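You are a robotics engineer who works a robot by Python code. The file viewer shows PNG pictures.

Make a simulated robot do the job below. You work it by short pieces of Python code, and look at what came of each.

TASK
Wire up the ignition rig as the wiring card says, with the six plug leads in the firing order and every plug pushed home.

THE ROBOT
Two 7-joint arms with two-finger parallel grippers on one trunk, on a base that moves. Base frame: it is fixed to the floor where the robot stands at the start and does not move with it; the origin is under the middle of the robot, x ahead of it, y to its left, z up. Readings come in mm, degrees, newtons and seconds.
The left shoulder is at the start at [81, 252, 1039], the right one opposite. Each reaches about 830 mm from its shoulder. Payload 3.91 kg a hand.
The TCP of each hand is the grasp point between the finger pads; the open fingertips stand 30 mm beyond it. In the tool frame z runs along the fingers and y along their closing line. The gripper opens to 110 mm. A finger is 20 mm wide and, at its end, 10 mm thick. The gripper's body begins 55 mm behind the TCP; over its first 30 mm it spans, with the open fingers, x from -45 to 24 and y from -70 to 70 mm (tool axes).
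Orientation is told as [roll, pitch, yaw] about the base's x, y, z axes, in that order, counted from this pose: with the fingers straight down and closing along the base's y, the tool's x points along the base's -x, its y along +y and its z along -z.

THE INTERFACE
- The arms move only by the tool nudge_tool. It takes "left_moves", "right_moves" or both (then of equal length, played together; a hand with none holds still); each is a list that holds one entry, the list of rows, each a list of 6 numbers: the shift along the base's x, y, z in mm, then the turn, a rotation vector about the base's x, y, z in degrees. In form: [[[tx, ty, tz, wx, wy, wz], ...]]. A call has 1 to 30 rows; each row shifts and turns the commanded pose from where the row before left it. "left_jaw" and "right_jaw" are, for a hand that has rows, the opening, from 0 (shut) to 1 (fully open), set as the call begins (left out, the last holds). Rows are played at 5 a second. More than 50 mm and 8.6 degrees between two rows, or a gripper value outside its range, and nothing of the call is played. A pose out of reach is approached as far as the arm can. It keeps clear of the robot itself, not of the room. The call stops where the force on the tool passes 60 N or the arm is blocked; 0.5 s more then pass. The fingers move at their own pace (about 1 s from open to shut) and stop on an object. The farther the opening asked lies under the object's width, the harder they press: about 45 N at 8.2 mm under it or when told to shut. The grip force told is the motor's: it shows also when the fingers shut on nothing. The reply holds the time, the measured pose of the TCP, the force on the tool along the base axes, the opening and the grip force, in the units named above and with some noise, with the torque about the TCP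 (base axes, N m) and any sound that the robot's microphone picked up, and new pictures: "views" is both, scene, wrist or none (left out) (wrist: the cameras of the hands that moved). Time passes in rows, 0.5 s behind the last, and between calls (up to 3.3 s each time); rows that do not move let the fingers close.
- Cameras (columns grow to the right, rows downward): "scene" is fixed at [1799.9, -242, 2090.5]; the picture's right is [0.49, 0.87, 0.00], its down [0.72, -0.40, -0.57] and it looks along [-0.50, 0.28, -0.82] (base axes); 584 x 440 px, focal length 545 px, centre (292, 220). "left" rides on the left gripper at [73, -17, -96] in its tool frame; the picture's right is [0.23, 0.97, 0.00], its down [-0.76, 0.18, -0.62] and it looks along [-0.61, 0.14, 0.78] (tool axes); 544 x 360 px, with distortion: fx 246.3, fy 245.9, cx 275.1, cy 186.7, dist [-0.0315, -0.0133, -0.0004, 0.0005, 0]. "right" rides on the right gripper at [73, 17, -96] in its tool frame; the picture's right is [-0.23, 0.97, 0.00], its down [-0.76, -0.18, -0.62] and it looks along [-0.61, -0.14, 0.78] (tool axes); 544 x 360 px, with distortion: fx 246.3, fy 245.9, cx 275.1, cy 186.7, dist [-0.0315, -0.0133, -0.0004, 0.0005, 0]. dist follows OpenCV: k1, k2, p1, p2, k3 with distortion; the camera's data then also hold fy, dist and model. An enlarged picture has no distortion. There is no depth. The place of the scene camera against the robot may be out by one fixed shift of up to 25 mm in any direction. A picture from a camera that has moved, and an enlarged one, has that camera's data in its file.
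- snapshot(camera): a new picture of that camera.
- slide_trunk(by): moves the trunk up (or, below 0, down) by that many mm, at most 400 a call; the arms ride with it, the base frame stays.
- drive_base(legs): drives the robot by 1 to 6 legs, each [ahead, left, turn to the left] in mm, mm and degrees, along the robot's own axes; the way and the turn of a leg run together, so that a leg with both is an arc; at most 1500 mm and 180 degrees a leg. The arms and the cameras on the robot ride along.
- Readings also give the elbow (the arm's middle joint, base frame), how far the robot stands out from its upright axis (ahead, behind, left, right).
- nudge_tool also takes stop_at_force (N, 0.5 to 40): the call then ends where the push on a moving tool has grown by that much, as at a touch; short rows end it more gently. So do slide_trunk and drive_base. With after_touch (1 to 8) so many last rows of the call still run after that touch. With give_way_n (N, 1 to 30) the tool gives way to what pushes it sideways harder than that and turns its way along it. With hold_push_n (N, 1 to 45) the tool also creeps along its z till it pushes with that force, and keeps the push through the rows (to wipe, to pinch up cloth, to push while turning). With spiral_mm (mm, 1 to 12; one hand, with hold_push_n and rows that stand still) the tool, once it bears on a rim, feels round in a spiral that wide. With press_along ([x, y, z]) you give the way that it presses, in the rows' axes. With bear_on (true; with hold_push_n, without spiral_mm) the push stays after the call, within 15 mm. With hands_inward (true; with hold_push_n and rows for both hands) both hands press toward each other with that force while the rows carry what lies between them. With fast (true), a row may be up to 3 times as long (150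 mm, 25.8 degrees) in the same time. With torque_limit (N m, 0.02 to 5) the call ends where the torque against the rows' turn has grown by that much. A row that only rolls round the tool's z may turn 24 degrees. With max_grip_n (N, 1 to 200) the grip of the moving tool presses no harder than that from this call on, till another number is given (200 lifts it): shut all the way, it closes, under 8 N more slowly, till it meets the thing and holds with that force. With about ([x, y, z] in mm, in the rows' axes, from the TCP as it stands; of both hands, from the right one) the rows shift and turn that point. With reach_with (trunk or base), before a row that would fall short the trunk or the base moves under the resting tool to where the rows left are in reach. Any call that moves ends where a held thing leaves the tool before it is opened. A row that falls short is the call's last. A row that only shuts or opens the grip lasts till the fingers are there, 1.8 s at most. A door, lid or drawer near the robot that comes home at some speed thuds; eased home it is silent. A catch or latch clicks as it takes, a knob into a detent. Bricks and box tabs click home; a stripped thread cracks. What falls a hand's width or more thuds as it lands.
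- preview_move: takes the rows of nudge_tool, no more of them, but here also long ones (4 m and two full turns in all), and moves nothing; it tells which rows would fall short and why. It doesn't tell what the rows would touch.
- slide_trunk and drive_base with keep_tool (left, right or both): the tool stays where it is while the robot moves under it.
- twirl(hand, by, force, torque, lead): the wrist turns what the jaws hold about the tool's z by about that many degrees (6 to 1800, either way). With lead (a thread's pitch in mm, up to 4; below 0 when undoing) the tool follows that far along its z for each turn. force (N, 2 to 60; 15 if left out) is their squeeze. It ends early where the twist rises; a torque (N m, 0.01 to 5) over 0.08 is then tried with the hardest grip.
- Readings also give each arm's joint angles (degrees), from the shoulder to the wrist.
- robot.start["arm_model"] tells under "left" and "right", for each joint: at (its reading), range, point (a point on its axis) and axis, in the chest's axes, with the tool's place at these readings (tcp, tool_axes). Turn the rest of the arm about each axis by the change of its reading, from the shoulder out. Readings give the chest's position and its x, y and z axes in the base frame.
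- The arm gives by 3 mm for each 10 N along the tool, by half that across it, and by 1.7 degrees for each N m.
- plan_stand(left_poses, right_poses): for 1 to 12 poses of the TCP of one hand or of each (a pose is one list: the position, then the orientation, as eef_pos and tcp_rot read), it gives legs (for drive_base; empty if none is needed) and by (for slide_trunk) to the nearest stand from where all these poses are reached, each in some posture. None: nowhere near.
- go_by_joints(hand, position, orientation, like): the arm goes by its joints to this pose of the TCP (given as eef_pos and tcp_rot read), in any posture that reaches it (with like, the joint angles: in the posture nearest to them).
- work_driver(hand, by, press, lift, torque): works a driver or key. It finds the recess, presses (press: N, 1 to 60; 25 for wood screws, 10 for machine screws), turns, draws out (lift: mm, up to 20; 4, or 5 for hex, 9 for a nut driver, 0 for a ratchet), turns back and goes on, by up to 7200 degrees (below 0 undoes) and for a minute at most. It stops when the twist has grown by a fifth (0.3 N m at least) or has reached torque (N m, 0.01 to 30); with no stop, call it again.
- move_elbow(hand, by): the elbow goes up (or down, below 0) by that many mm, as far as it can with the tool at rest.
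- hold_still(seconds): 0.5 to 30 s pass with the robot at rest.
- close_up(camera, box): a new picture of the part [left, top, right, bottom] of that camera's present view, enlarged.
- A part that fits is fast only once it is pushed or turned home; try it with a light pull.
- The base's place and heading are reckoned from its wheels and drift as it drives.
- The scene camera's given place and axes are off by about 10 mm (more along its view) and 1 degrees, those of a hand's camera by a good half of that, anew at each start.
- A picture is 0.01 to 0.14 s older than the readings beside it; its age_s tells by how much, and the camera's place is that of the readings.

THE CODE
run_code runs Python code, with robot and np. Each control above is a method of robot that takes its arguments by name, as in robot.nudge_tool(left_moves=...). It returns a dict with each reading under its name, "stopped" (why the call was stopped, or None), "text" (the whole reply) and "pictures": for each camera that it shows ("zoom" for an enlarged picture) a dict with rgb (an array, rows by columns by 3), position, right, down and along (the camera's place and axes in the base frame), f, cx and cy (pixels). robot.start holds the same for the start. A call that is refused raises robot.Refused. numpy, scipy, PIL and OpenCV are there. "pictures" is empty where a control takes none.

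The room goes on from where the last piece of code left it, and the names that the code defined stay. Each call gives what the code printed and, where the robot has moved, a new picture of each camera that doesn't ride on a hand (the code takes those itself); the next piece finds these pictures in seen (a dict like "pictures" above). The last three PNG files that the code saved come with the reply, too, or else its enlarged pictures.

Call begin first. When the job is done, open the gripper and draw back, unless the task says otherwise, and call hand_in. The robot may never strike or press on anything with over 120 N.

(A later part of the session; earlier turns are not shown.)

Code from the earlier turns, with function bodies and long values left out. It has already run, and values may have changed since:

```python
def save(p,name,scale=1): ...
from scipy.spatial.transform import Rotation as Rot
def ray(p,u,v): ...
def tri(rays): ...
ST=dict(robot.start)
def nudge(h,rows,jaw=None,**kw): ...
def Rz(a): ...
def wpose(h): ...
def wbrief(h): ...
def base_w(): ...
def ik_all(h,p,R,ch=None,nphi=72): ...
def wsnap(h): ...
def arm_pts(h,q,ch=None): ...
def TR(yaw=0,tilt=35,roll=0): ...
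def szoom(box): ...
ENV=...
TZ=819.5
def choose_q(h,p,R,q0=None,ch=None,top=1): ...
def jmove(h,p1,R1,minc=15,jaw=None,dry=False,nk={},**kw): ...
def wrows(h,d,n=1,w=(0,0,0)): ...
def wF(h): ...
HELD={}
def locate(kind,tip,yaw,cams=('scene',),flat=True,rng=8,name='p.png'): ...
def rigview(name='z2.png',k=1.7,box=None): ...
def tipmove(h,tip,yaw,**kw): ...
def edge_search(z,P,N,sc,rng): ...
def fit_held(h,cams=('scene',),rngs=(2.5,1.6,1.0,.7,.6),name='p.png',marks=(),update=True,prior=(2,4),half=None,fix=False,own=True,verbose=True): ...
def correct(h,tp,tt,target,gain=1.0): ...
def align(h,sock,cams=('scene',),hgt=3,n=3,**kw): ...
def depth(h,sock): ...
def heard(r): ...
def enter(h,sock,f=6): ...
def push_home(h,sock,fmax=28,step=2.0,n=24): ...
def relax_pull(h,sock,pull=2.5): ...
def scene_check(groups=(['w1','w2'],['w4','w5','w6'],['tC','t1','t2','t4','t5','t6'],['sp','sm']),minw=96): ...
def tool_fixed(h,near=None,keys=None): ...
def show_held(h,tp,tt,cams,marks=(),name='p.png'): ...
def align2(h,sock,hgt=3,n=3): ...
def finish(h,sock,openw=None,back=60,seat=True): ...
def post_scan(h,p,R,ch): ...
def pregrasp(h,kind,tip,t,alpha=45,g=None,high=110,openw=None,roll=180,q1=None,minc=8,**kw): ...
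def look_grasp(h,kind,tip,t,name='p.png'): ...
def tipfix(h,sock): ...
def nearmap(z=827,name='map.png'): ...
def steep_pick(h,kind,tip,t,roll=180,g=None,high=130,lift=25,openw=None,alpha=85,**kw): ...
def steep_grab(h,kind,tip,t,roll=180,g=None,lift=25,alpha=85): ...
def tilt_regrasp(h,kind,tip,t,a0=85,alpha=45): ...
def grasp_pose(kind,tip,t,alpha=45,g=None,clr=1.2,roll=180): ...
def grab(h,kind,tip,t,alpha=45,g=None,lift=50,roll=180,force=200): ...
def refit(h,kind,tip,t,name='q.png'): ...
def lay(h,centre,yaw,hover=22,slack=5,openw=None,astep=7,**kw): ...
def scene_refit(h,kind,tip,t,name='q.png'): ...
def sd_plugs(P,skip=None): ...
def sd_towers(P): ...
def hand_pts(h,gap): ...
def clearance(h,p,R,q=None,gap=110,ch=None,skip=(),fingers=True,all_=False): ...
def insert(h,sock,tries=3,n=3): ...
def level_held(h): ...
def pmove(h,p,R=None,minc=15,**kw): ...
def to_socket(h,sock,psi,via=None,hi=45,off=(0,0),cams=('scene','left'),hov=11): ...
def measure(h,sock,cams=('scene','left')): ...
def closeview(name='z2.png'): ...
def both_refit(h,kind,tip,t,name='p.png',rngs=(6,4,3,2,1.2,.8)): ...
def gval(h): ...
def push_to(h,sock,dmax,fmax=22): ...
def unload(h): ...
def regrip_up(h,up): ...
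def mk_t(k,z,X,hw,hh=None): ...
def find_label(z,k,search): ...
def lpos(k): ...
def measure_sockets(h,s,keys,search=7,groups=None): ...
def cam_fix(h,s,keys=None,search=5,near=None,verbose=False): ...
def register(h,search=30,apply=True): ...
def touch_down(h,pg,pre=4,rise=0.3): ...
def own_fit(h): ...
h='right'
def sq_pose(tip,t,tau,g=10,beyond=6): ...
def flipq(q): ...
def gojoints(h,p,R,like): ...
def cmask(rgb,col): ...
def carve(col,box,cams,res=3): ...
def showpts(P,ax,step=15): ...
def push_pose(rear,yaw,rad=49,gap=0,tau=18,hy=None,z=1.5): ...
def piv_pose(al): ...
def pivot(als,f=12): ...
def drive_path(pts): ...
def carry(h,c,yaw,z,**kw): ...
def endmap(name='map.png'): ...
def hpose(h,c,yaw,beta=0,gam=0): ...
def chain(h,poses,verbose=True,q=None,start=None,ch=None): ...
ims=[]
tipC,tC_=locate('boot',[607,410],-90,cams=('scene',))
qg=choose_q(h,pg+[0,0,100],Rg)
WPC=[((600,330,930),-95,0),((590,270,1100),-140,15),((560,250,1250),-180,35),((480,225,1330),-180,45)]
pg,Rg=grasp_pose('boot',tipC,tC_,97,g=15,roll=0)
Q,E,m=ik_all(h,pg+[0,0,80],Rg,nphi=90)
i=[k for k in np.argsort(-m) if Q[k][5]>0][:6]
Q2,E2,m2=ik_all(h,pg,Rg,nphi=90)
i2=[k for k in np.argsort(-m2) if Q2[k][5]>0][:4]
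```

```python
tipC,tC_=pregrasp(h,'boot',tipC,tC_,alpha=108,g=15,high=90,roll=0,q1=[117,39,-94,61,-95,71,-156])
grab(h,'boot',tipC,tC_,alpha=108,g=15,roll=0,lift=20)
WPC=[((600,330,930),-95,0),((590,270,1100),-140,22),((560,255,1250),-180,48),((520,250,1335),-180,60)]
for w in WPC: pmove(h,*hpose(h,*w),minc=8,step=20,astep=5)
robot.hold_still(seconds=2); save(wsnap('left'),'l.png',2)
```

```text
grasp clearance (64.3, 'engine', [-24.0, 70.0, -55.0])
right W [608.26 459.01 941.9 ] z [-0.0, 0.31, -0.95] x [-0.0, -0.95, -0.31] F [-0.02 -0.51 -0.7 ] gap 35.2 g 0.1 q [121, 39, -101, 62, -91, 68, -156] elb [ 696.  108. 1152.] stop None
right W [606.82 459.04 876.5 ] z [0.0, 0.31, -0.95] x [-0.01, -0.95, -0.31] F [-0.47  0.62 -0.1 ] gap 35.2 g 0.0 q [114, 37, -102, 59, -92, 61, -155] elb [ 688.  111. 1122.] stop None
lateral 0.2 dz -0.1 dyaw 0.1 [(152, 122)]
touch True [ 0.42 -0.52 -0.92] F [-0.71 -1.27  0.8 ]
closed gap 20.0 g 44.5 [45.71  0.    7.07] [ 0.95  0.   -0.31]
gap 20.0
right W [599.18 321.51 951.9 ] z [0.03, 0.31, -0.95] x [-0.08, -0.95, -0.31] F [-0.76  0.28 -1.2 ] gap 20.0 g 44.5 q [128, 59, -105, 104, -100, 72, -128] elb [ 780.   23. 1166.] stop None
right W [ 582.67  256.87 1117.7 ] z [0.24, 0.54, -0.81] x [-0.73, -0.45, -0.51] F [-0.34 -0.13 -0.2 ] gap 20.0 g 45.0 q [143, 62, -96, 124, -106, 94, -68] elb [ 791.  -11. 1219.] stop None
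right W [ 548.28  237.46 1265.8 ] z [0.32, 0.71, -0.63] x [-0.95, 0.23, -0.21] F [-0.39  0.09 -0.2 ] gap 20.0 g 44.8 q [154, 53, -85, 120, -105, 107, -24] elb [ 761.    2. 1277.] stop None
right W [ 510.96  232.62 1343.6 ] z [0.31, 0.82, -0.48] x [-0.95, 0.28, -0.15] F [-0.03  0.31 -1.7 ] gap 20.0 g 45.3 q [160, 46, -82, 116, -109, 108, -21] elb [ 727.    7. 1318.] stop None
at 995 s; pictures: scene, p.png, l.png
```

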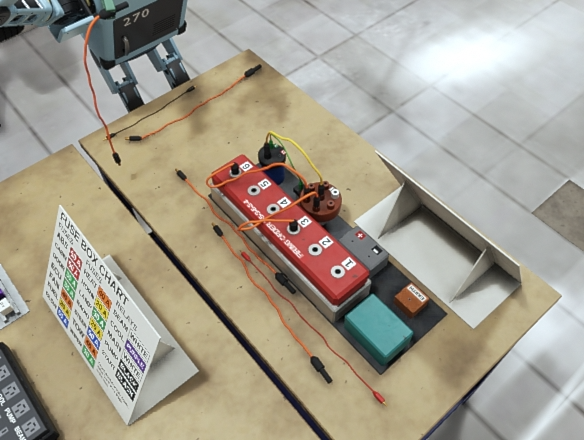

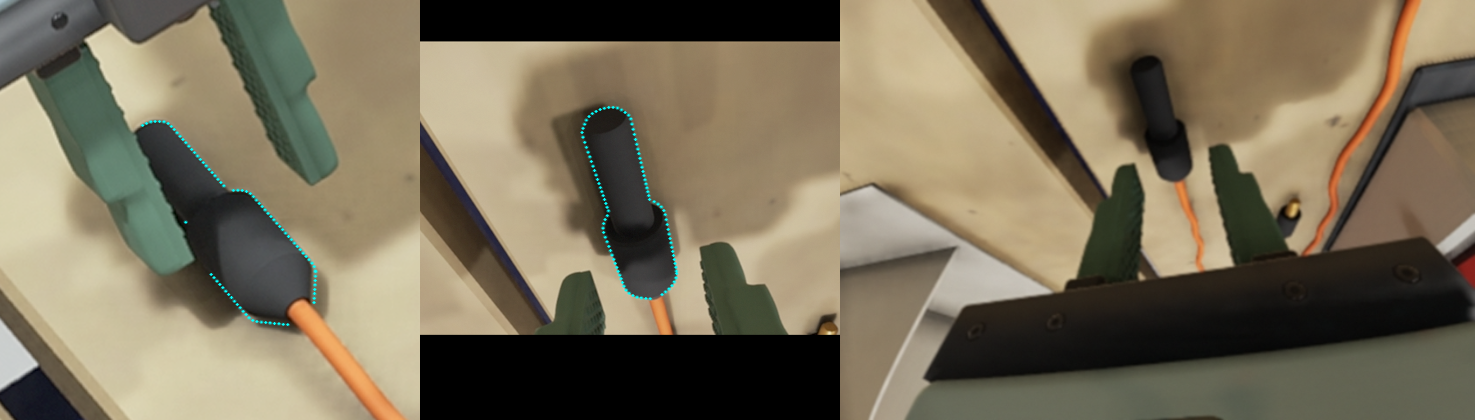

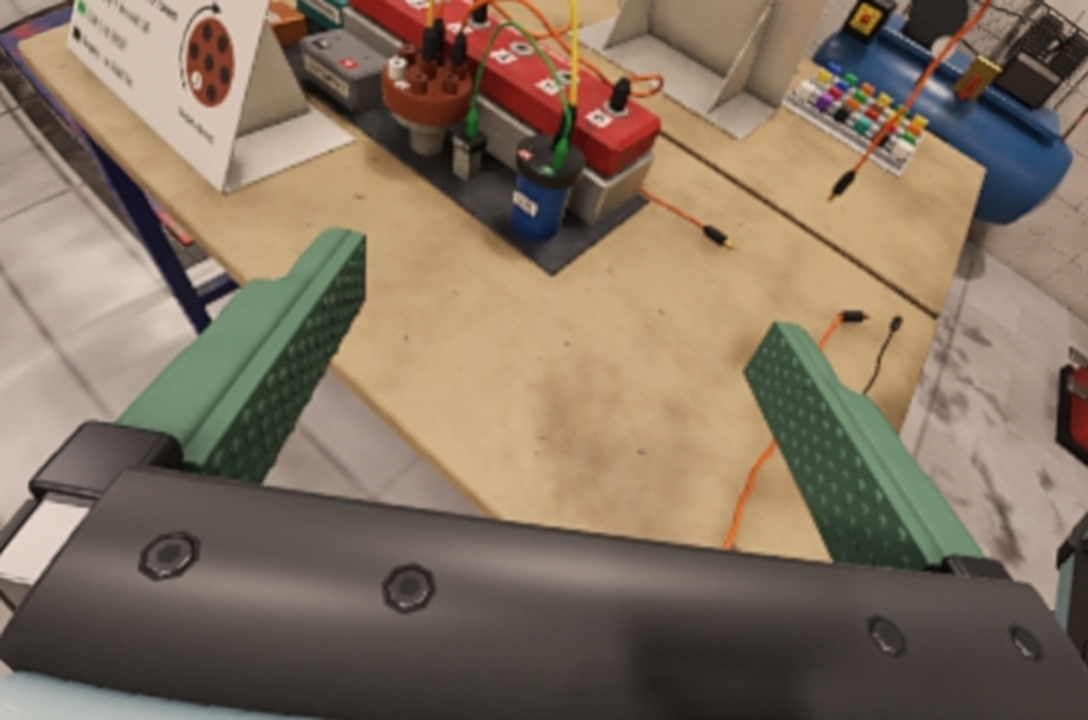

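```python
sc=szoom([60,120,180,210]); sl=wsnap('left'); k=sc['rgb'].shape[1]/120
X,e=tri([ray(sc,(119.3-60)*k,(165.5-120)*k),ray(sl,415,100)]); p,R=wpose(h); c=p+R@(HELD[h]['tip']-51*HELD[h]['t']); print(X,e,X-c)
drive_path([(140,-275,90)]); wbrief(h)
W2=[((490,220,1335),-180,60),((490,220,1262),-180,55),((390,220,1222),-180,48),((285,220,1145),-180,38),((185,220,1025),-180,22),((112,220,900),-180,5),((72,215,855),-180,0)]
print(chain(h,[hpose(h,*w) for w in W2]))
```

```text
[631.55 255.82 895.35] [1.3, 1.3] [ 110.75    4.82 -437.47]
base [ 140.51 -273.43   89.9 ] stop None []
right W [ 390.3   198.15 1342.9 ] z [0.31, 0.82, -0.48] x [-0.95, 0.28, -0.15] F [-0.07 -0.29 -0.6 ] gap 20.0 g 44.7 q [160, 46, -82, 116, -109, 108, -21] elb [ 612.  -22. 1320.] stop None
[ 480.  202. 1346.] {'ok': np.True_, 'clear': (340.7, 'table', 'arm'), 'margin': 7.9, 'jump': 4, 'q': [160.0, 59.0, -83.0, 116.0, -111.0, 103.0, -34.0]}
[ 480.  203. 1274.] {'ok': np.True_, 'clear': (330.9, 'table', 'arm'), 'margin': 11.5, 'jump': 3, 'q': [151.0, 63.0, -81.0, 123.0, -112.0, 104.0, -30.0]}
[ 380.  204. 1236.] {'ok': np.True_, 'clear': (332.7, 'table', 'arm'), 'margin': 10.7, 'jump': 4, 'q': [157.0, 46.0, -93.0, 123.0, -103.0, 103.0, -14.0]}
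[ 275.  207. 1162.] {'ok': np.True_, 'clear': (305.1, 'table', [10.0, -20.0, 30.0]), 'margin': 8.5, 'jump': 4, 'q': [161.0, 26.0, -108.0, 116.0, -91.0, 92.0, -0.0]}
[ 175.  212. 1045.] {'ok': np.True_, 'clear': (188.5, 'table', [10.0, -20.0, 30.0]), 'margin': 12.2, 'jump': 4, 'q': [138.0, 10.0, -101.0, 101.0, -92.0, 98.0, 2.0]}
[102. 218. 921.] {'ok': np.True_, 'clear': (68.5, 'table', [10.0, -20.0, 30.0]), 'margin': 17.3, 'jump': 5, 'q': [119.0, -4.0, -101.0, 76.0, -92.0, 97.0, -9.0]}
[ 62. 215. 876.] {'ok': np.True_, 'clear': (25.2, 'table', [10.0, -10.0, 30.0]), 'margin': 10.1, 'jump': 6, 'q': [111.0, -13.0, -99.0, 61.0, -95.0, 98.0, -15.0]}
True
at 998 s; pictures: scene, 2588_zoom.png
```

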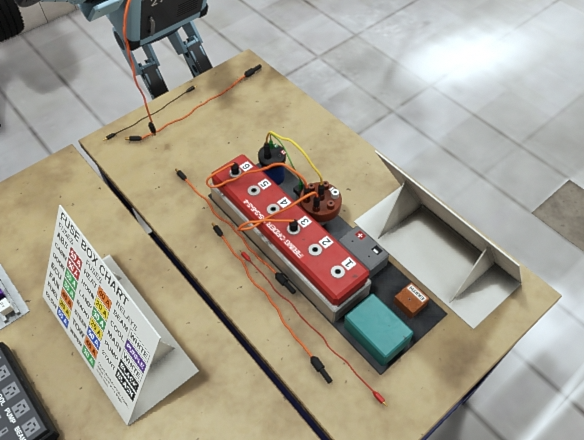

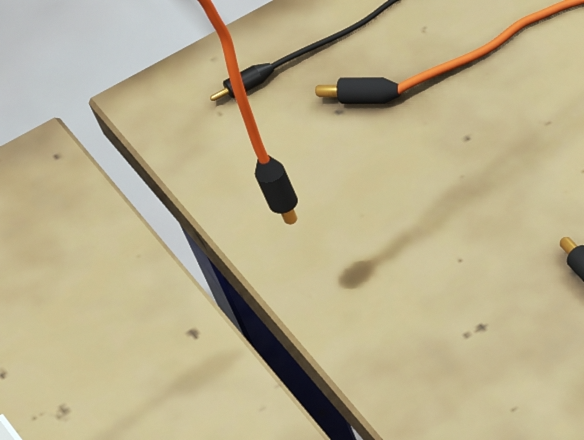

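```python
pmove(h,*hpose(h,(500,215,1320),-180,59),minc=8,step=12); robot.hold_still(seconds=2)
W2=[((500,215,1275),-180,56),((440,215,1250),-180,52),((350,215,1212),-180,46),((265,215,1145),-180,38),((175,215,1025),-180,22),((108,215,900),-180,5)]
for w in W2: pmove(h,*hpose(h,*w),minc=8,step=14,astep=5)
lay(h,(75,212),-180,openw=32)
p,R=wpose(h); pmove(h,p+[20,0,110],minc=0)
drive_path([(260,-238,90)])
jmove(h,[400,380,1130],TR(100,52,0)); register(h,search=20); print(base_w()); endmap()
```

```text
right W [ 491.34  196.57 1331.6 ] z [0.31, 0.82, -0.48] x [-0.95, 0.27, -0.17] F [ 0.22  0.05 -0.9 ] gap 20.1 g 45.2 q [158, 62, -81, 118, -111, 103, -35] elb [ 670.  -71. 1264.] stop None
right W [ 490.2   195.19 1288.1 ] z [0.31, 0.79, -0.53] x [-0.95, 0.26, -0.17] F [-0.02 -0.1   0.  ] gap 20.1 g 45.2 q [155, 64, -84, 123, -111, 102, -31] elb [ 677.  -76. 1254.] stop None
right W [ 428.83  199.43 1261.3 ] z [0.31, 0.75, -0.59] x [-0.95, 0.24, -0.19] F [ 0.28 -0.99 -0.7 ] gap 20.1 g 45.2 q [154, 55, -86, 124, -108, 106, -22] elb [ 648.  -36. 1273.] stop None
right W [ 341.01  201.79 1228.6 ] z [0.31, 0.68, -0.66] x [-0.95, 0.23, -0.22] F [ 0.49 -0.12 -0.7 ] gap 20.1 g 44.9 q [151, 39, -87, 121, -103, 109, -9] elb [ 579.   19. 1298.] stop None
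right W [ 255.77  200.67 1161.1 ] z [0.31, 0.58, -0.75] x [-0.95, 0.19, -0.25] F [ 1.57  0.55 -0.6 ] gap 20.1 g 45.0 q [150, 24, -96, 116, -96, 103, 2] elb [ 500.   55. 1314.] stop None
right W [ 165.1   206.18 1044.3 ] z [0.31, 0.36, -0.88] x [-0.95, 0.12, -0.29] F [-0.96 -0.59 -0.5 ] gap 20.1 g 45.1 q [137, 8, -100, 101, -92, 99, 3] elb [ 410.  106. 1254.] stop None
right W [ 98.5  213.49 921.1 ] z [0.31, 0.08, -0.95] x [-0.95, 0.03, -0.31] F [-0.59  0.96 -0.2 ] gap 20.1 g 45.1 q [122, -5, -103, 77, -89, 95, -8] elb [ 332.  118. 1162.] stop None
right W [ 66.18 212.81 874.5 ] z [0.31, 0.0, -0.95] x [-0.95, 0.0, -0.31] F [-0.17  0.14 -0.1 ] gap 20.1 g 44.8 q [115, -13, -105, 63, -89, 94, -14] elb [ 289.  105. 1123.] stop None
touch True [-1.03 -1.59  0.18] F [ 0.78 -0.6   0.2 ]
refit [ 22.32 210.5  830.53] 179.8 [(140, 118)]
right W [ 85.52 208.14 962.1 ] z [0.31, 0.0, -0.95] x [-0.95, 0.0, -0.31] F [-0.62 -0.47  1.1 ] gap 32.1 g 0.1 q [124, -7, -99, 72, -84, 101, -12] elb [ 317.  114. 1176.] stop None
base [ 256.43 -235.99   90.1 ] stop None []
right W [ 401.12  379.53 1130.7 ] z [-0.14, 0.78, -0.62] x [-0.11, 0.61, 0.79] F [ 0.44 -0.31  0.3 ] gap 32.1 g 0.1 q [132, 40, -90, 107, -122, 70, 65] elb [ 702.   96. 1212.] stop None
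reg right 3 dx,dy,dpsi,dz [-1.15  1.17  0.02  0.3 ] res 0.13
reg right 8 dx,dy,dpsi,dz [-0.08 -0.39  0.04  0.89] res 0.18
[ 257.05 -236.62   90.04]
at 1032 s; pictures: scene, q.png, map.png
```

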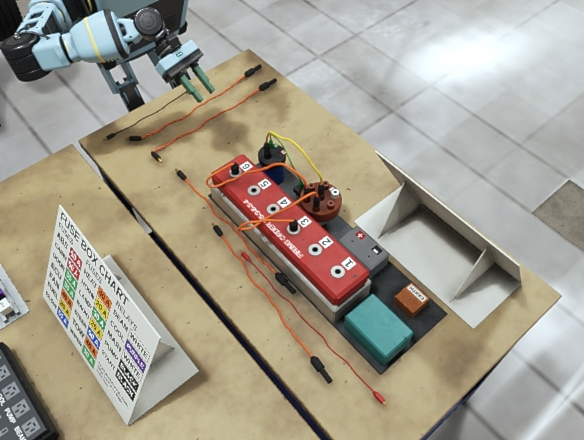

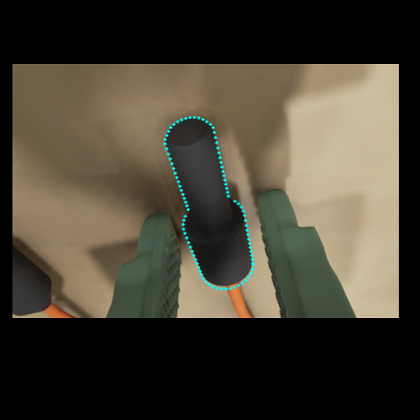

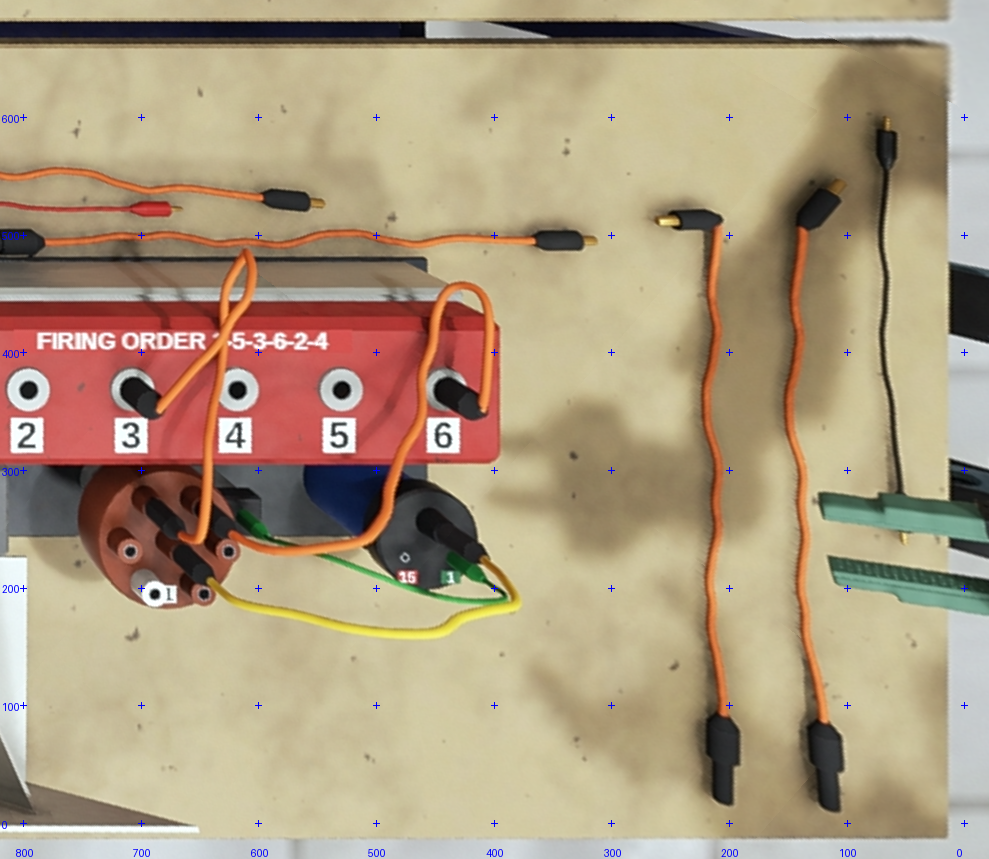

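```python
tipC,tC_=locate('pin',[513,262],90,cams=('scene',))
tipC,tC_=pregrasp(h,'pin',tipC,tC_,alpha=85,g=14,high=100,roll=180,q1=[120,50,-95,105,-95,85,-125])
grab(h,'pin',tipC,tC_,alpha=85,g=14,roll=180,lift=15)
carry(h,(528,225),45,15)
tipC,tC_=lay(h,(538,212),2,openw=26)
p,R=wpose(h); pmove(h,p+[0,20,100],minc=0); print(ST['right_joint angles'])
tipB,tB=locate('pin',[497,315],-90,cams=('scene',))
```

```text
pin tip [512.96 264.13 828.02] yaw 91.4 pitch 0.1 [(124, 120)]
grasp clearance (207.8, 'engine', [-45.0, 20.0, -55.0])
right W [511.63 230.4  949.6 ] z [-0.0, 0.08, -1.0] x [0.03, -1.0, -0.08] F [-0.13  0.75  0.  ] gap 30.5 g 0.0 q [132, 54, -110, 116, -89, 77, -120] elb [ 764.   43. 1190.] stop None
right W [514.64 232.67 874.  ] z [0.0, 0.09, -1.0] x [0.02, -1.0, -0.09] F [-0.44  0.31  0.  ] gap 30.5 g 0.0 q [125, 52, -115, 115, -98, 69, -118] elb [ 760.   52. 1162.] stop None
lateral -2.5 dz 0.0 dyaw 0.5 [(143, 127)]
touch True [-1.9   0.33  0.44] F [ 0.17 -0.14  0.7 ]
closed gap 15.2 g 44.8 [-30.27   0.    25.45] [-1.    0.    0.09]
gap 15.2
right W [525.5  222.59 866.7 ] z [0.07, 0.07, -1.0] x [-0.7, -0.71, -0.09] F [-0.74  0.79 -0.6 ] gap 15.2 g 45.2 q [123, 53, -113, 116, -100, 74, -70] elb [ 760.   51. 1151.] stop None
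right W [536.18 212.14 871.5 ] z [0.09, 0.0, -1.0] x [-1.0, -0.03, -0.09] F [ 0.   -0.41  0.1 ] gap 15.2 g 45.3 q [122, 54, -111, 116, -97, 78, -29] elb [ 767.   46. 1151.] stop None
touch True [-1.29 -0.33 -0.52] F [ 0.35 -1.11  0.5 ]
refit [567.65 212.77 827.97] 1.5 [(139, 127)]
right W [535.7  230.44 951.5 ] z [0.1, 0.01, -1.0] x [-0.99, -0.03, -0.1] F [0.53 0.49 1.5 ] gap 26.2 g 0.0 q [130, 54, -107, 114, -88, 86, -33] elb [ 761.   45. 1184.] stop None
[130.5, 53.5, -107.0, 113.5, -87.8, 85.9, -32.9]
pin tip [496.1  315.55 827.98] yaw -90.2 pitch -0.1 [(127, 124)]
at 1053 s; pictures: scene, q.png, p.png
```

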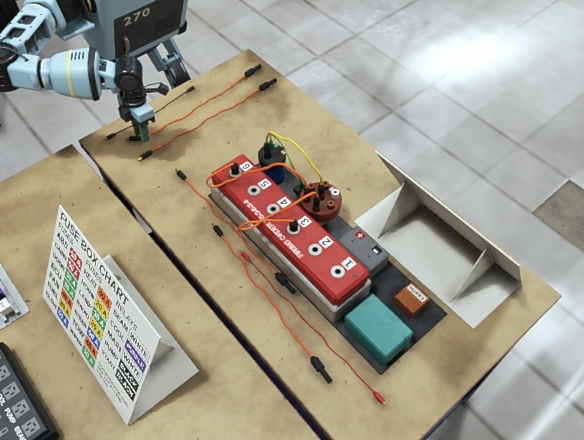

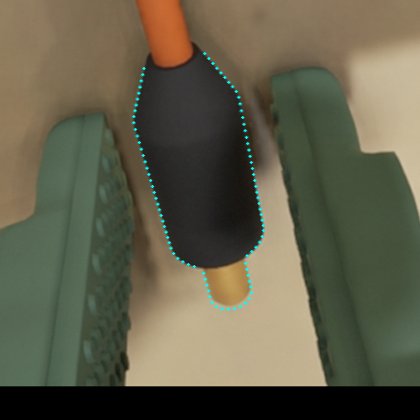

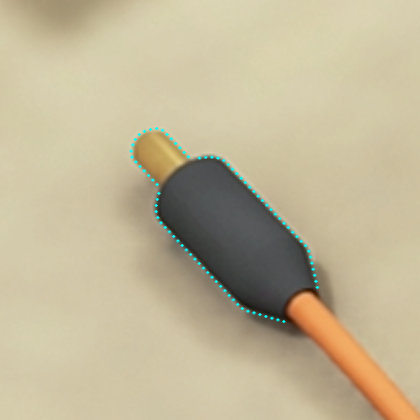

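```python
tipB,tB=pregrasp(h,'pin',tipB,tB,alpha=100,g=14,high=100,roll=180,q1=[115,40,-95,95,-100,80,55])
grab(h,'pin',tipB,tB,alpha=100,g=14,roll=180,lift=15)
for w in [((508,270,890),-88,0),((525,250,1050),-80,18),((540,260,1230),-55,40),((540,275,1360),-10,58)]: pmove(h,*hpose(h,*w),minc=8,step=20,astep=5)
robot.hold_still(seconds=2); save(wsnap('left'),'l.png',2)
```

```text
grasp clearance (70.3, 'engine', [73.0, 17.0, -96.0])
right W [497.1  343.21 950.7 ] z [-0.0, 0.18, -0.98] x [0.01, 0.98, 0.18] F [0.24 0.15 0.  ] gap 30.0 g 0.1 q [126, 42, -104, 94, -91, 76, 52] elb [ 714.   93. 1177.] stop None
right W [495.97 342.35 873.3 ] z [0.0, 0.18, -0.98] x [0.0, 0.98, 0.18] F [-0.41 -0.   -0.1 ] gap 30.0 g 0.1 q [118, 41, -106, 92, -98, 69, 54] elb [ 707.   99. 1138.] stop None
lateral 2.4 dz -1.1 dyaw 0.5 [(154, 138)]
touch True [-0.8  -4.68 -0.78] F [1.04 0.47 0.1 ]
closed gap 15.0 g 45.4 [-23.7    0.    19.77] [-0.98  0.   -0.18]
gap 15.0
right W [508.03 258.08 913.7 ] z [-0.0, 0.17, -0.98] x [-0.04, 0.98, 0.17] F [-0.19 -0.37 -0.6 ] gap 15.0 g 45.2 q [123, 53, -104, 114, -99, 75, 61] elb [ 756.   51. 1155.] stop None
right W [ 525.59  233.36 1068.  ] z [-0.03, 0.47, -0.88] x [-0.17, 0.86, 0.47] F [ 0.78 -0.18  0.  ] gap 15.0 g 45.4 q [138, 64, -95, 129, -99, 81, 56] elb [ 799.  -10. 1198.] stop None
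right W [ 546.37  238.19 1243.1 ] z [-0.11, 0.75, -0.66] x [-0.56, 0.5, 0.66] F [-0.93  0.43 -0.4 ] gap 15.0 g 45.4 q [150, 67, -82, 123, -95, 84, 21] elb [ 805.  -42. 1231.] stop None
right W [ 551.4   254.16 1372.9 ] z [-0.18, 0.85, -0.49] x [-0.97, -0.06, 0.24] F [-0.48 -0.3   0.  ] gap 15.0 g 45.9 q [152, 59, -69, 107, -96, 86, -34] elb [ 782.  -21. 1256.] stop None
at 1076 s; pictures: scene, p.png, l.png
```

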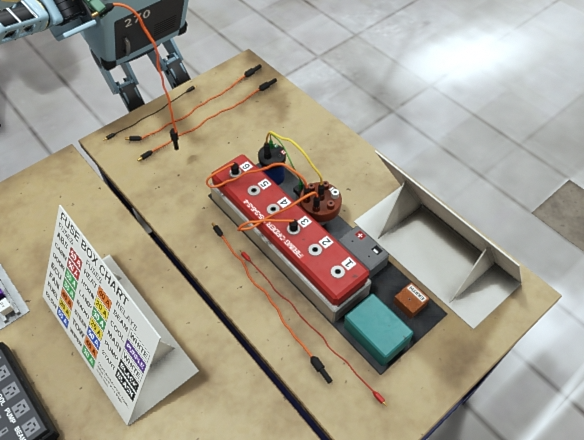

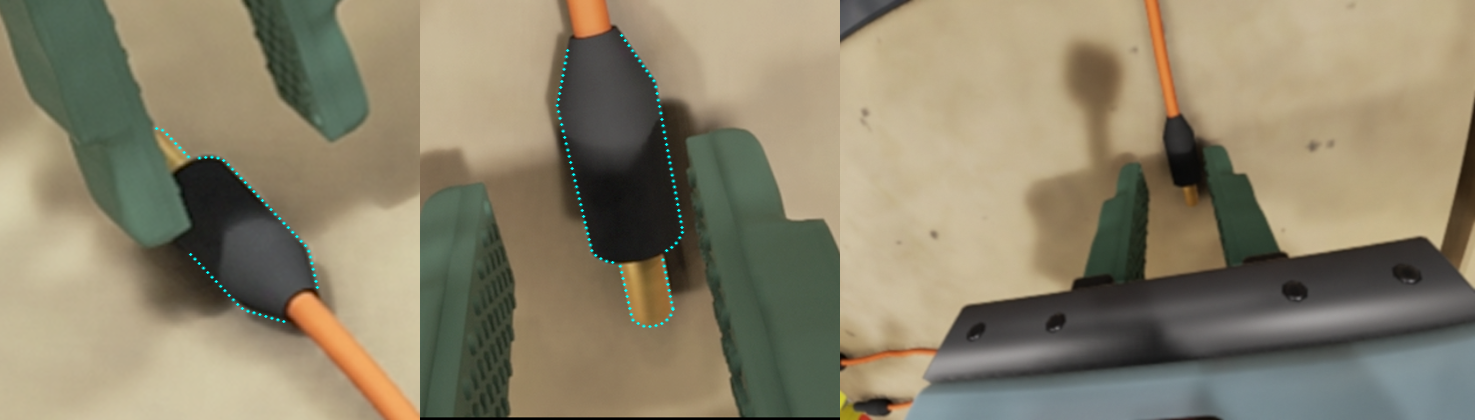

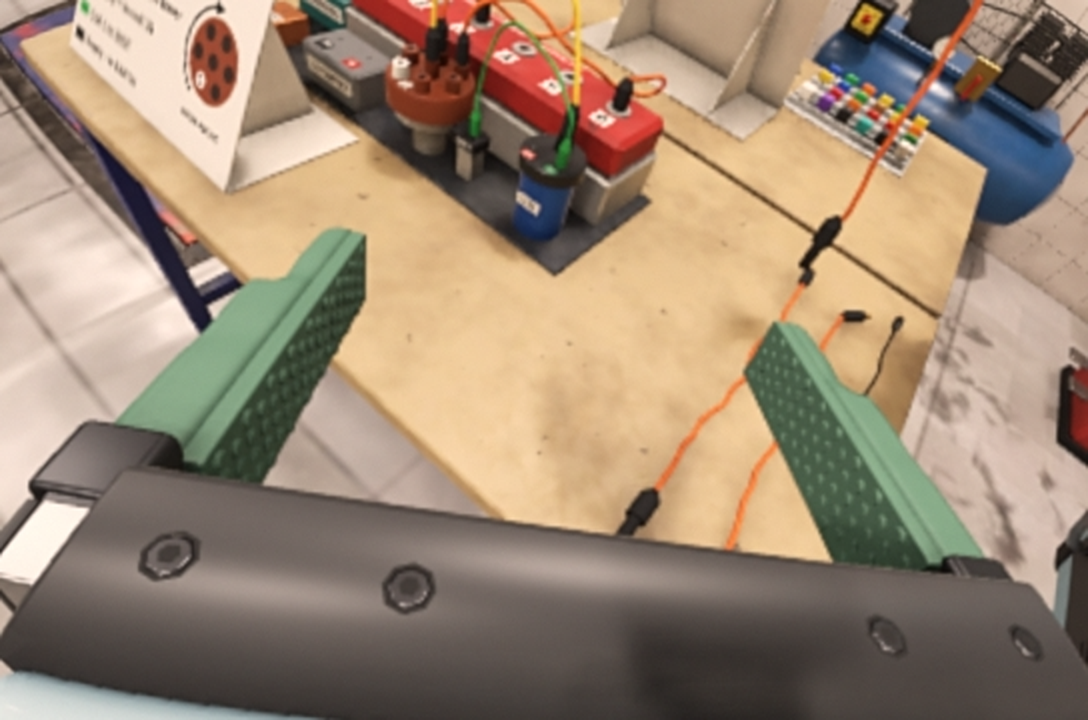

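```python
sc=szoom([120,100,240,190]); sl=wsnap('left'); k=sc['rgb'].shape[1]/120
X,e=tri([ray(sc,(176-120)*k,(150-100)*k),ray(sl,402,133)]); p,R=wpose(h); c=p+R@(HELD[h]['tip']-30*HELD[h]['t']); print(X,e,X-c)
W2=[((175,295,1340),0,68),((175,295,1290),0,66),((235,295,1262),0,62),((320,295,1220),0,55),((400,295,1150),0,45),((480,295,1030),0,28),((535,295,900),0,8)]
print(chain(h,[hpose(h,*w) for w in W2]))
```

```text
[468.46 251.39 864.33] [25.3, 25.3] [ -72.87  -23.73 -497.76]
[ 185.  273. 1349.] {'ok': np.True_, 'clear': (321.2, 'table', 'arm'), 'margin': 13.3, 'jump': 4, 'q': [157.0, 7.0, -83.0, 92.0, -117.0, 84.0, -7.0]}
[ 185.  274. 1300.] {'ok': np.True_, 'clear': (332.5, 'table', 'arm'), 'margin': 14.3, 'jump': 3, 'q': [155.0, 8.0, -87.0, 98.0, -118.0, 83.0, -1.0]}
[ 245.  274. 1273.] {'ok': np.True_, 'clear': (324.6, 'table', 'arm'), 'margin': 16.9, 'jump': 3, 'q': [150.0, 18.0, -84.0, 107.0, -117.0, 84.0, -3.0]}
[ 330.  276. 1233.] {'ok': np.True_, 'clear': (289.6, 'card2', 'arm'), 'margin': 21.8, 'jump': 4, 'q': [142.0, 32.0, -79.0, 117.0, -114.0, 86.0, -9.0]}
[ 410.  278. 1167.] {'ok': np.True_, 'clear': (265.5, 'engine', [-10.0, -10.0, 30.0]), 'margin': 22.0, 'jump': 4, 'q': [144.0, 47.0, -90.0, 122.0, -105.0, 75.0, -14.0]}
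[ 490.  284. 1051.] {'ok': np.True_, 'clear': (184.3, 'engine', [-10.0, 20.0, 30.0]), 'margin': 21.8, 'jump': 4, 'q': [146.0, 56.0, -111.0, 119.0, -94.0, 63.0, -28.0]}
[545. 292. 923.] {'ok': np.True_, 'clear': (70.0, 'table', [-10.0, -20.0, 30.0]), 'margin': 25.2, 'jump': 3, 'q': [134.0, 55.0, -118.0, 103.0, -82.0, 62.0, -46.0]}
True
at 1080 s; pictures: 2692_zoom.png
```

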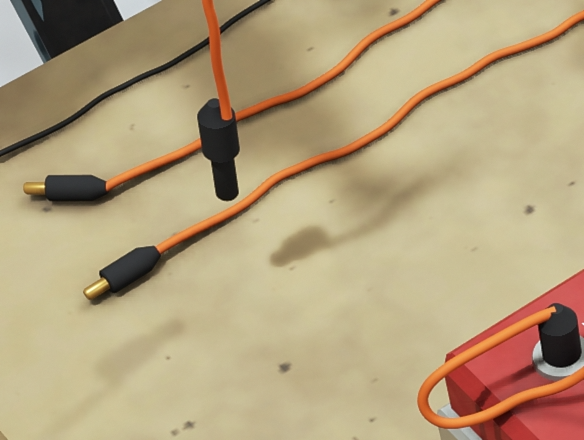

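```python
pmove(h,*hpose(h,(185,295,1365),0,68),minc=8,step=12,astep=3); robot.hold_still(seconds=4)
ims=[]
for i in range(2):
    robot.hold_still(seconds=.5); sc=szoom([220,50,340,140]); ims.append(np.array(sc['rgb']).astype(np.uint8))
save(np.hstack(ims),'z2.png'); sl=wsnap('left'); save(sl,'l.png',2)
```

```text
Traceback (most recent call last):
  File "code177", line 1, in <module>
    pmove(h,*hpose(h,(185,295,1365),0,68),minc=8,step=12,astep=3); robot.hold_still(seconds=4)
    ~~~~~^^^^^^^^^^^^^^^^^^^^^^^^^^^^^^^^^^^^^^^^^^^^^^^^^^^^^^^^
  File "code89", line 8, in pmove
    if 'every row' not in t: raise RuntimeError(t)
                             ^^^^^^^^^^^^^^^^^^^^^
RuntimeError: right hand would fall short: row 2, 3, 4 (row 2: the arm would meet the robot's body; short by 9.0 mm and 0.0 degrees; another posture of the arm reaches the last pose; with reach_with the robot looks for a place from which the rows are in reach)
at 1085 s; pictures: scene
```

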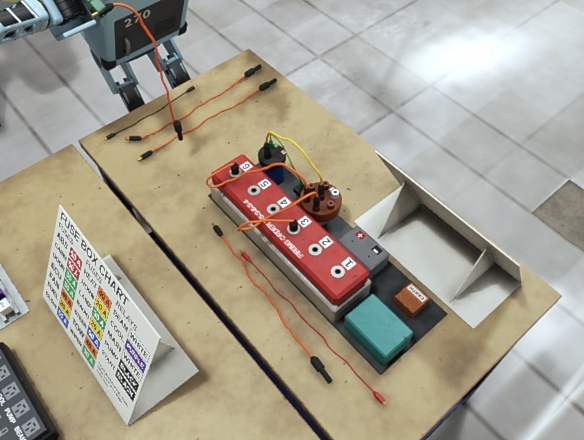

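```python
drive_path([(60,-275,90)]); robot.hold_still(seconds=2)
for w in [((330,295,1362),0,65),((185,295,1360),0,68)]: pmove(h,*hpose(h,*w),minc=8,step=12,astep=3)
robot.hold_still(seconds=4)
ims=[]
for i in range(2):
    robot.hold_still(seconds=.5); sc=szoom([220,50,340,140]); ims.append(np.array(sc['rgb']).astype(np.uint8))
save(np.hstack(ims),'z2.png'); sl=wsnap('left'); save(sl,'l.png',2)
```

```text
base [  61.69 -277.18   90.24] stop None []
right W [ 339.21  272.99 1373.2 ] z [-0.17, 0.89, -0.42] x [-0.98, -0.16, 0.08] F [ 0.35 -1.11 -1.5 ] gap 15.0 g 45.6 q [148, 55, -71, 102, -104, 78, -46] elb [ 570.  -30. 1257.] stop None
right W [ 194.39  274.28 1368.6 ] z [-0.18, 0.91, -0.37] x [-0.98, -0.17, 0.07] F [ 0.22 -0.36 -0.5 ] gap 15.0 g 44.8 q [149, 37, -74, 103, -114, 80, -28] elb [ 490.   23. 1293.] stop None
at 1108 s; pictures: scene, z2.png, l.png
```

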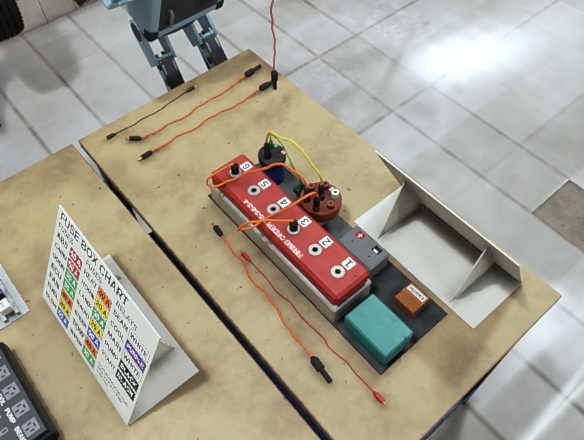

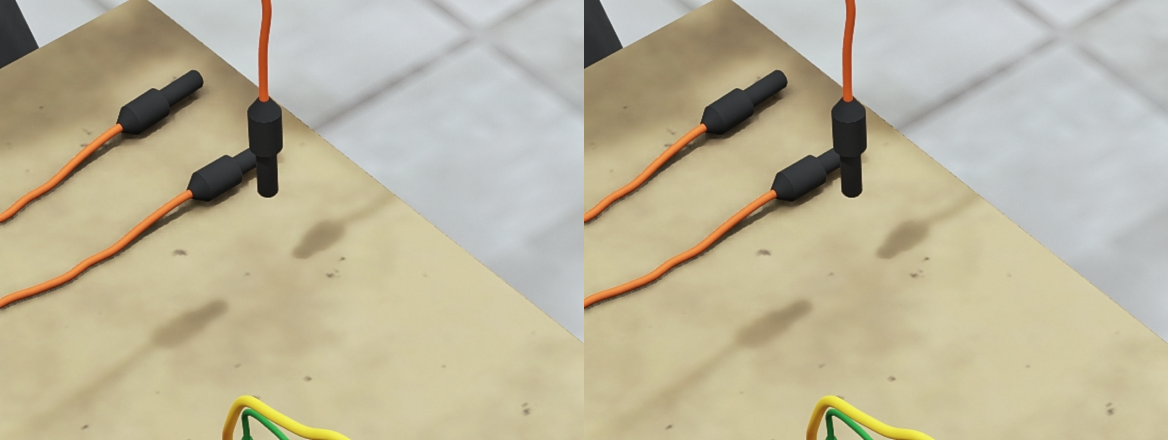

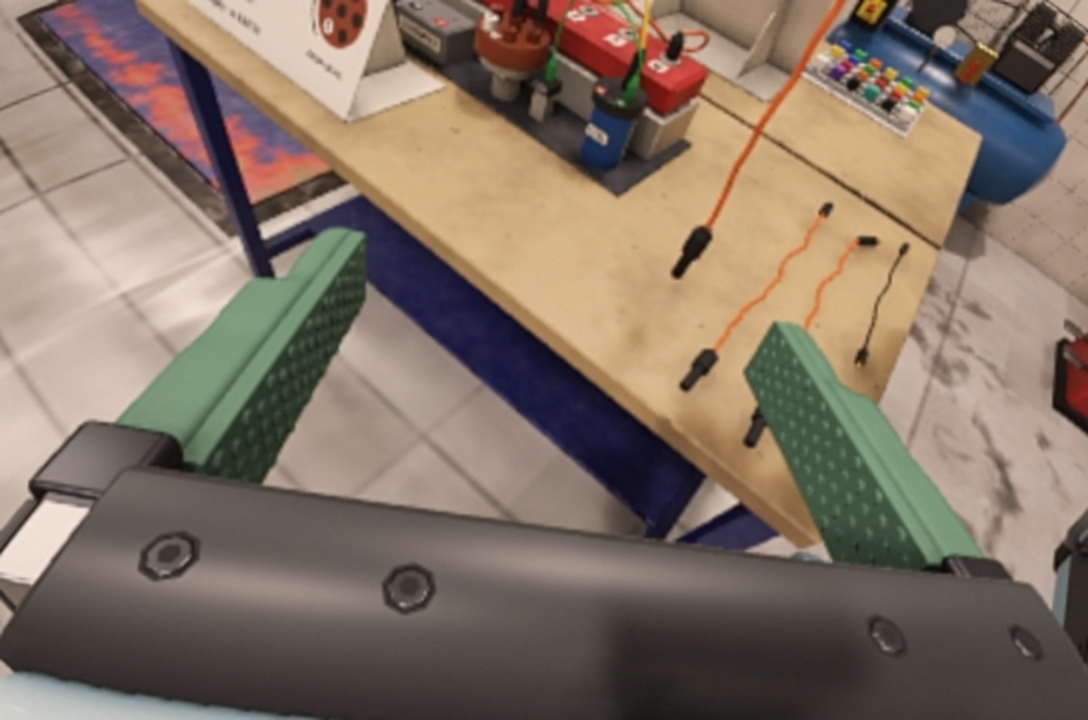

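```python
X,e=tri([ray(sc,267,192),ray(sl,338,137.5)]); p,R=wpose(h); c=p+R@(HELD[h]['tip']-30*HELD[h]['t']); print(X,e,X-c); off=X-c
x0=50-off[0]; z0=TZ-off[2]; y0=297-off[1]; print(x0,y0,z0)
W2=[((x0,y0,z0+18),0,66),((x0+60,y0,z0-8),0,62),((320,y0,1222),0,55),((400,297,1150),0,45),((475,297,1030),0,28),((528,297,900),0,8)]
if chain(h,[hpose(h,*w) for w in W2],verbose=False):
    for w in W2: pmove(h,*hpose(h,*w),minc=8,step=14,astep=5)
endmap()
```

```text
[ 96.51 297.97 892.03] [0.5, 0.5] [ -87.57    1.92 -467.74]
137.56668749231977 295.0777616077814 1287.2435084430292
right W [ 147.69  273.25 1316.2 ] z [-0.18, 0.9, -0.4] x [-0.98, -0.16, 0.07] F [ 0.46 -0.21  0.  ] gap 15.0 g 44.9 q [146, 32, -78, 108, -119, 82, -18] elb [ 465.   46. 1287.] stop None
right W [ 209.06  275.01 1290.2 ] z [-0.19, 0.87, -0.46] x [-0.98, -0.16, 0.09] F [0.17 0.27 0.1 ] gap 15.0 g 44.5 q [142, 42, -76, 112, -114, 80, -24] elb [ 515.   25. 1261.] stop None
right W [ 329.41  275.42 1234.3 ] z [-0.18, 0.8, -0.57] x [-0.98, -0.14, 0.1] F [-0.37  0.19 -0.4 ] gap 15.0 g 45.0 q [136, 61, -76, 115, -106, 74, -38] elb [ 590.  -35. 1207.] stop None
right W [ 411.66  280.76 1168.  ] z [-0.18, 0.7, -0.69] x [-0.98, -0.13, 0.13] F [ 0.64  0.98 -0.3 ] gap 15.0 g 44.7 q [130, 71, -78, 110, -98, 70, -52] elb [ 620.  -80. 1180.] stop None
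right W [ 484.3  285.4 1048.8] z [-0.18, 0.46, -0.87] x [-0.98, -0.09, 0.16] F [-0.02 -0.1  -1.  ] gap 15.0 g 45.4 q [119, 73, -81, 98, -90, 72, -67] elb [ 625.  -86. 1151.] stop None
right W [538.85 293.52 923.6 ] z [-0.18, 0.14, -0.97] x [-0.98, -0.02, 0.18] F [-1.01 -0.38 -0.4 ] gap 15.0 g 44.8 q [112, 64, -89, 74, -82, 77, -81] elb [ 599.  -38. 1125.] stop None
at 1127 s; pictures: scene, map.png
```

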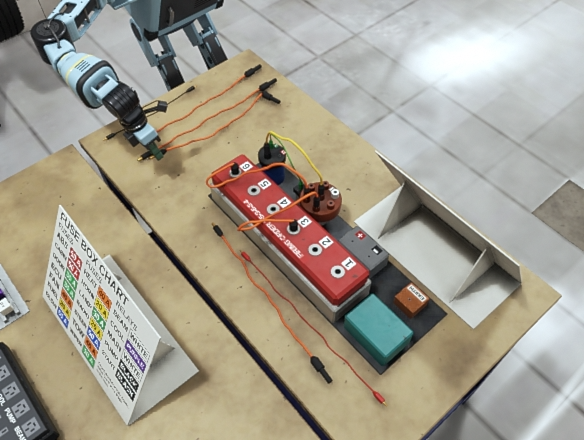

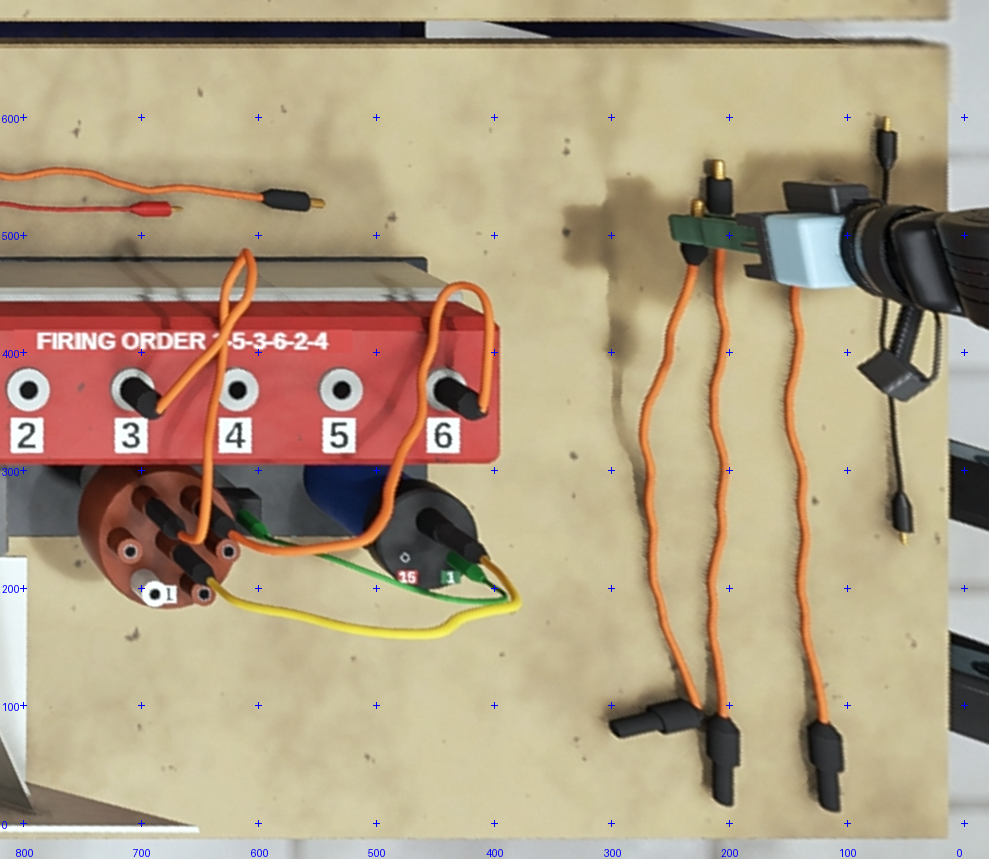

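```python
lay(h,(535,297),0,openw=26)
p,R=wpose(h); pmove(h,p+[-20,0,110],minc=0)
drive_path([(300,-228,90)])
jmove(h,[400,380,1130],TR(100,52,0)); register(h,search=20); print(base_w())
tipD,tD=locate('pin',[527,543],-95,cams=('scene',))
for al in (135,145,150):
  for dy,rl in ((0,0),(15,0),(25,0),(35,0),(15,20),(25,20),(15,30),(0,30)):
    t_=Rz(dy)@tD; c=tipD-28*tD; pg,Rg=grasp_pose('pin',c+28*t_,t_,al,g=14)
    dR=Rot.from_rotvec(np.radians(-rl)*t_).as_matrix(); pg=c+dR@(pg-c); Rg=dR@Rg
    b=post_scan(h,pg,Rg,None); print(al,dy,rl,Rg[:,2].round(2),b and b[1:3],clearance(h,pg,Rg,gap=34,all_=True)[:2])
```

```text
right W [546.06 297.05 873.9 ] z [-0.18, 0.0, -0.98] x [-0.98, 0.0, 0.18] F [-1.18 -1.06 -0.7 ] gap 15.0 g 44.9 q [109, 57, -92, 62, -79, 80, -87] elb [ 576.   -8. 1110.] stop None
touch True [-1.87  0.8   1.08] F [ 0.47 -0.63  1.3 ]
refit [560.36 297.79 827.98] 1.1 [(156, 145)]
right W [525.47 296.9  964.2 ] z [-0.18, 0.01, -0.98] x [-0.98, -0.0, 0.18] F [-0.68 -0.25 -0.1 ] gap 26.2 g 0.1 q [117, 59, -89, 68, -80, 90, -80] elb [ 580.  -12. 1141.] stop None
base [ 297.42 -226.77   90.34] stop None []
Traceback (most recent call last):
  File "code180", line 4, in <module>
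    jmove(h,[400,380,1130],TR(100,52,0)); register(h,search=20); print(base_w())
    ~~~~~^^^^^^^^^^^^^^^^^^^^^^^^^^^^^^^
  File "code43", line 45, in jmove
    raise RuntimeError(('plan',c))
RuntimeError: ('plan', {'ok': True, 'clear': (-10.0, 'card2', [-24.0, 70.0, -115.0]), 'other': 333, 'margin': 27, 'jump': 13, 'q1': [128, 34, -85, 107, -125, 76, 68], 'n': 14})
at 1136 s; pictures: scene, q.png
```

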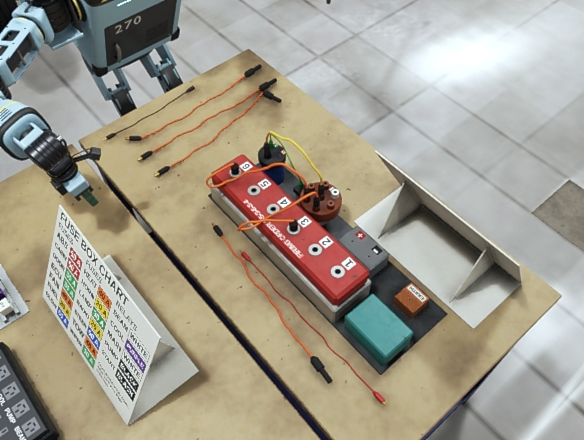

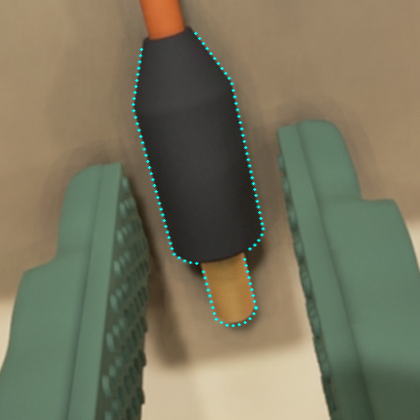

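```python
wbrief(h); p,R=wpose(h); nudge(h,wrows(h,[-60,-60,0],4)+wrows(h,[-150,0,30],5),stop_at_force=6); wbrief(h)
def drive_check(pts):
    bw=np.array(base_w()); worst=(1e9,)
    body={}
    for hh in ('left','right'):
        p,R=wpose(hh); H=hand_pts(hh,ST[hh+'_finger_gap']); P=np.vstack([np.c_[H[:,:3]@R.T+p,H[:,3]],arm_pts(hh,ST[hh+'_joint angles'])])
        P[:,:3]=(P[:,:3]-[bw[0],bw[1],0])@Rz(bw[2]); body[hh]=P
    cur=bw.copy()
    for X,Y,hd in pts:
        dh=(hd-cur[2]+180)%360-180
        seq=[np.r_[cur[:2]+(np.array([X,Y])-cur[:2])*f,cur[2]] for f in np.linspace(0,1,25)]+[np.r_[X,Y,cur[2]+dh*f] for f in np.linspace(0,1,15)]
        for s in seq:
            for hh,P in body.items():
                Q=P[:,:3]@Rz(s[2]).T+[s[0],s[1],0]
                for n,f in ENV.items():
                    d=(f(Q)-P[:,3]).min()
                    if d<worst[0]: worst=(round(float(d)),hh,n,s.round().tolist())
        cur=np.r_[X,Y,cur[2]+dh]
    return worst
_drive_path=drive_path
def drive_path(pts,minc=50):
    w=drive_check(pts); print('drive clearance',w)
    if w[0]<minc: raise RuntimeError(w)
    _drive_path(pts)
jmove(h,[400,380,1130],TR(100,52,0)); register(h,search=20); print(base_w())
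tipD,tD=locate('pin',[527,543],-95,cams=('scene',))
for al in (135,148):
  for dy,rl in ((0,0),(25,0),(35,0),(15,20),(25,20),(15,30),(0,30)):
    t_=Rz(dy)@tD; c=tipD-28*tD; pg,Rg=grasp_pose('pin',c+28*t_,t_,al,g=14)
    dR=Rot.from_rotvec(np.radians(-rl)*t_).as_matrix(); pg=c+dR@(pg-c); Rg=dR@Rg
    b=post_scan(h,pg,Rg,None); print(al,dy,rl,Rg[:,2].round(2),b and b[1:3],clearance(h,pg,Rg,gap=34,all_=True)[:2])
```

```text
right W [760.63 346.21 963.  ] z [-0.18, 0.0, -0.98] x [-0.98, -0.0, 0.18] F [ 1.14 -0.37 -0.3 ] gap 26.2 g 0.0 q [117, 59, -89, 68, -80, 90, -80] elb [ 818.   37. 1142.] stop None
right W [546.04 284.83 993.9 ] z [-0.18, 0.0, -0.98] x [-0.98, -0.0, 0.18] F [-0.99 -0.28  0.3 ] gap 26.2 g 0.1 q [120, 53, -87, 102, -80, 87, -40] elb [ 794.   59. 1149.] stop None
right W [ 402.42  381.21 1129.7 ] z [-0.14, 0.78, -0.61] x [-0.11, 0.6, 0.79] F [-0.68 -0.25 -0.5 ] gap 26.2 g 0.1 q [127, 35, -83, 108, -126, 76, 66] elb [ 711.  124. 1192.] stop None
reg right 3 dx,dy,dpsi,dz [-1.69 -1.59  0.11 -0.44] res 0.19
reg right 8 dx,dy,dpsi,dz [-0.14  0.42  0.03 -0.94] res 0.18
[ 296.89 -225.6    90.21]
pin tip [527.48 546.49 827.98] yaw -95.7 pitch -0.0 [(132, 128)]
135 0 0 [ 0.07  0.7  -0.71] (37, 79) [(-21.3, 'engine', [0.0, -70.0, -85.0]), (1.2, 'table', [-10.0, -17.0, 30.0])]
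135 25 0 [-0.23  0.67 -0.71] (44, 112) [(1.2, 'table', [-10.0, -17.0, 30.0]), (3.8, 'engine', [24.0, -70.0, -55.0])]
135 35 0 [-0.35  0.62 -0.71] (36, 102) [(1.2, 'table', [-10.0, -17.0, 30.0]), (15.3, 'engine', [24.0, -70.0, -55.0])]
135 15 20 [-0.35  0.66 -0.66] (41, 102) [(-7.6, 'table', [-10.0, 27.0, 30.0]), (17.9, 'engine', [-24.0, -70.0, -55.0])]
135 25 20 [-0.46  0.59 -0.66] (26, 98) [(-7.6, 'table', [-10.0, 27.0, 30.0]), (31.5, 'engine', [10.0, -27.0, 30.0])]
135 15 30 [-0.46  0.64 -0.61] (34, 84) [(-11.3, 'table', [-10.0, 27.0, 30.0]), (29.7, 'engine', [-24.0, -70.0, -55.0])]
135 0 30 [-0.28  0.74 -0.61] (49, 110) [(-11.3, 'table', [-10.0, 27.0, 30.0]), (9.8, 'engine', [-24.0, -70.0, -55.0])]
148 0 0 [ 0.08  0.84 -0.53] (48, 94) [(-21.0, 'engine', [-24.0, -70.0, -55.0]), (1.2, 'table', [-10.0, -17.0, 30.0])]
148 25 0 [-0.28  0.8  -0.53] (45, 99) [(1.2, 'table', [-10.0, -17.0, 30.0]), (9.1, 'engine', [24.0, -70.0, -55.0])]
148 35 0 [-0.41  0.74 -0.53] (45, 93) [(1.2, 'table', [-10.0, -17.0, 30.0]), (23.3, 'engine', [24.0, -70.0, -55.0])]
148 15 20 [-0.32  0.81 -0.5 ] (44, 92) [(-7.6, 'table', [-10.0, 27.0, 30.0]), (13.4, 'engine', [-24.0, -70.0, -55.0])]
148 25 20 [-0.45  0.74 -0.5 ] (43, 88) [(-7.6, 'table', [-10.0, 27.0, 30.0]), (29.9, 'engine', [-24.0, -70.0, -55.0])]
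148 15 30 [-0.4   0.79 -0.46] (34, 86) [(-11.3, 'table', [-10.0, 27.0, 30.0]), (22.6, 'engine', [-24.0, -70.0, -55.0])]
148 0 30 [-0.18  0.87 -0.46] (38, 86) [(-11.3, 'table', [-10.0, 27.0, 30.0]), (0.6, 'engine', [-24.0, -70.0, -55.0])]
at 1149 s; pictures: scene, p.png
```

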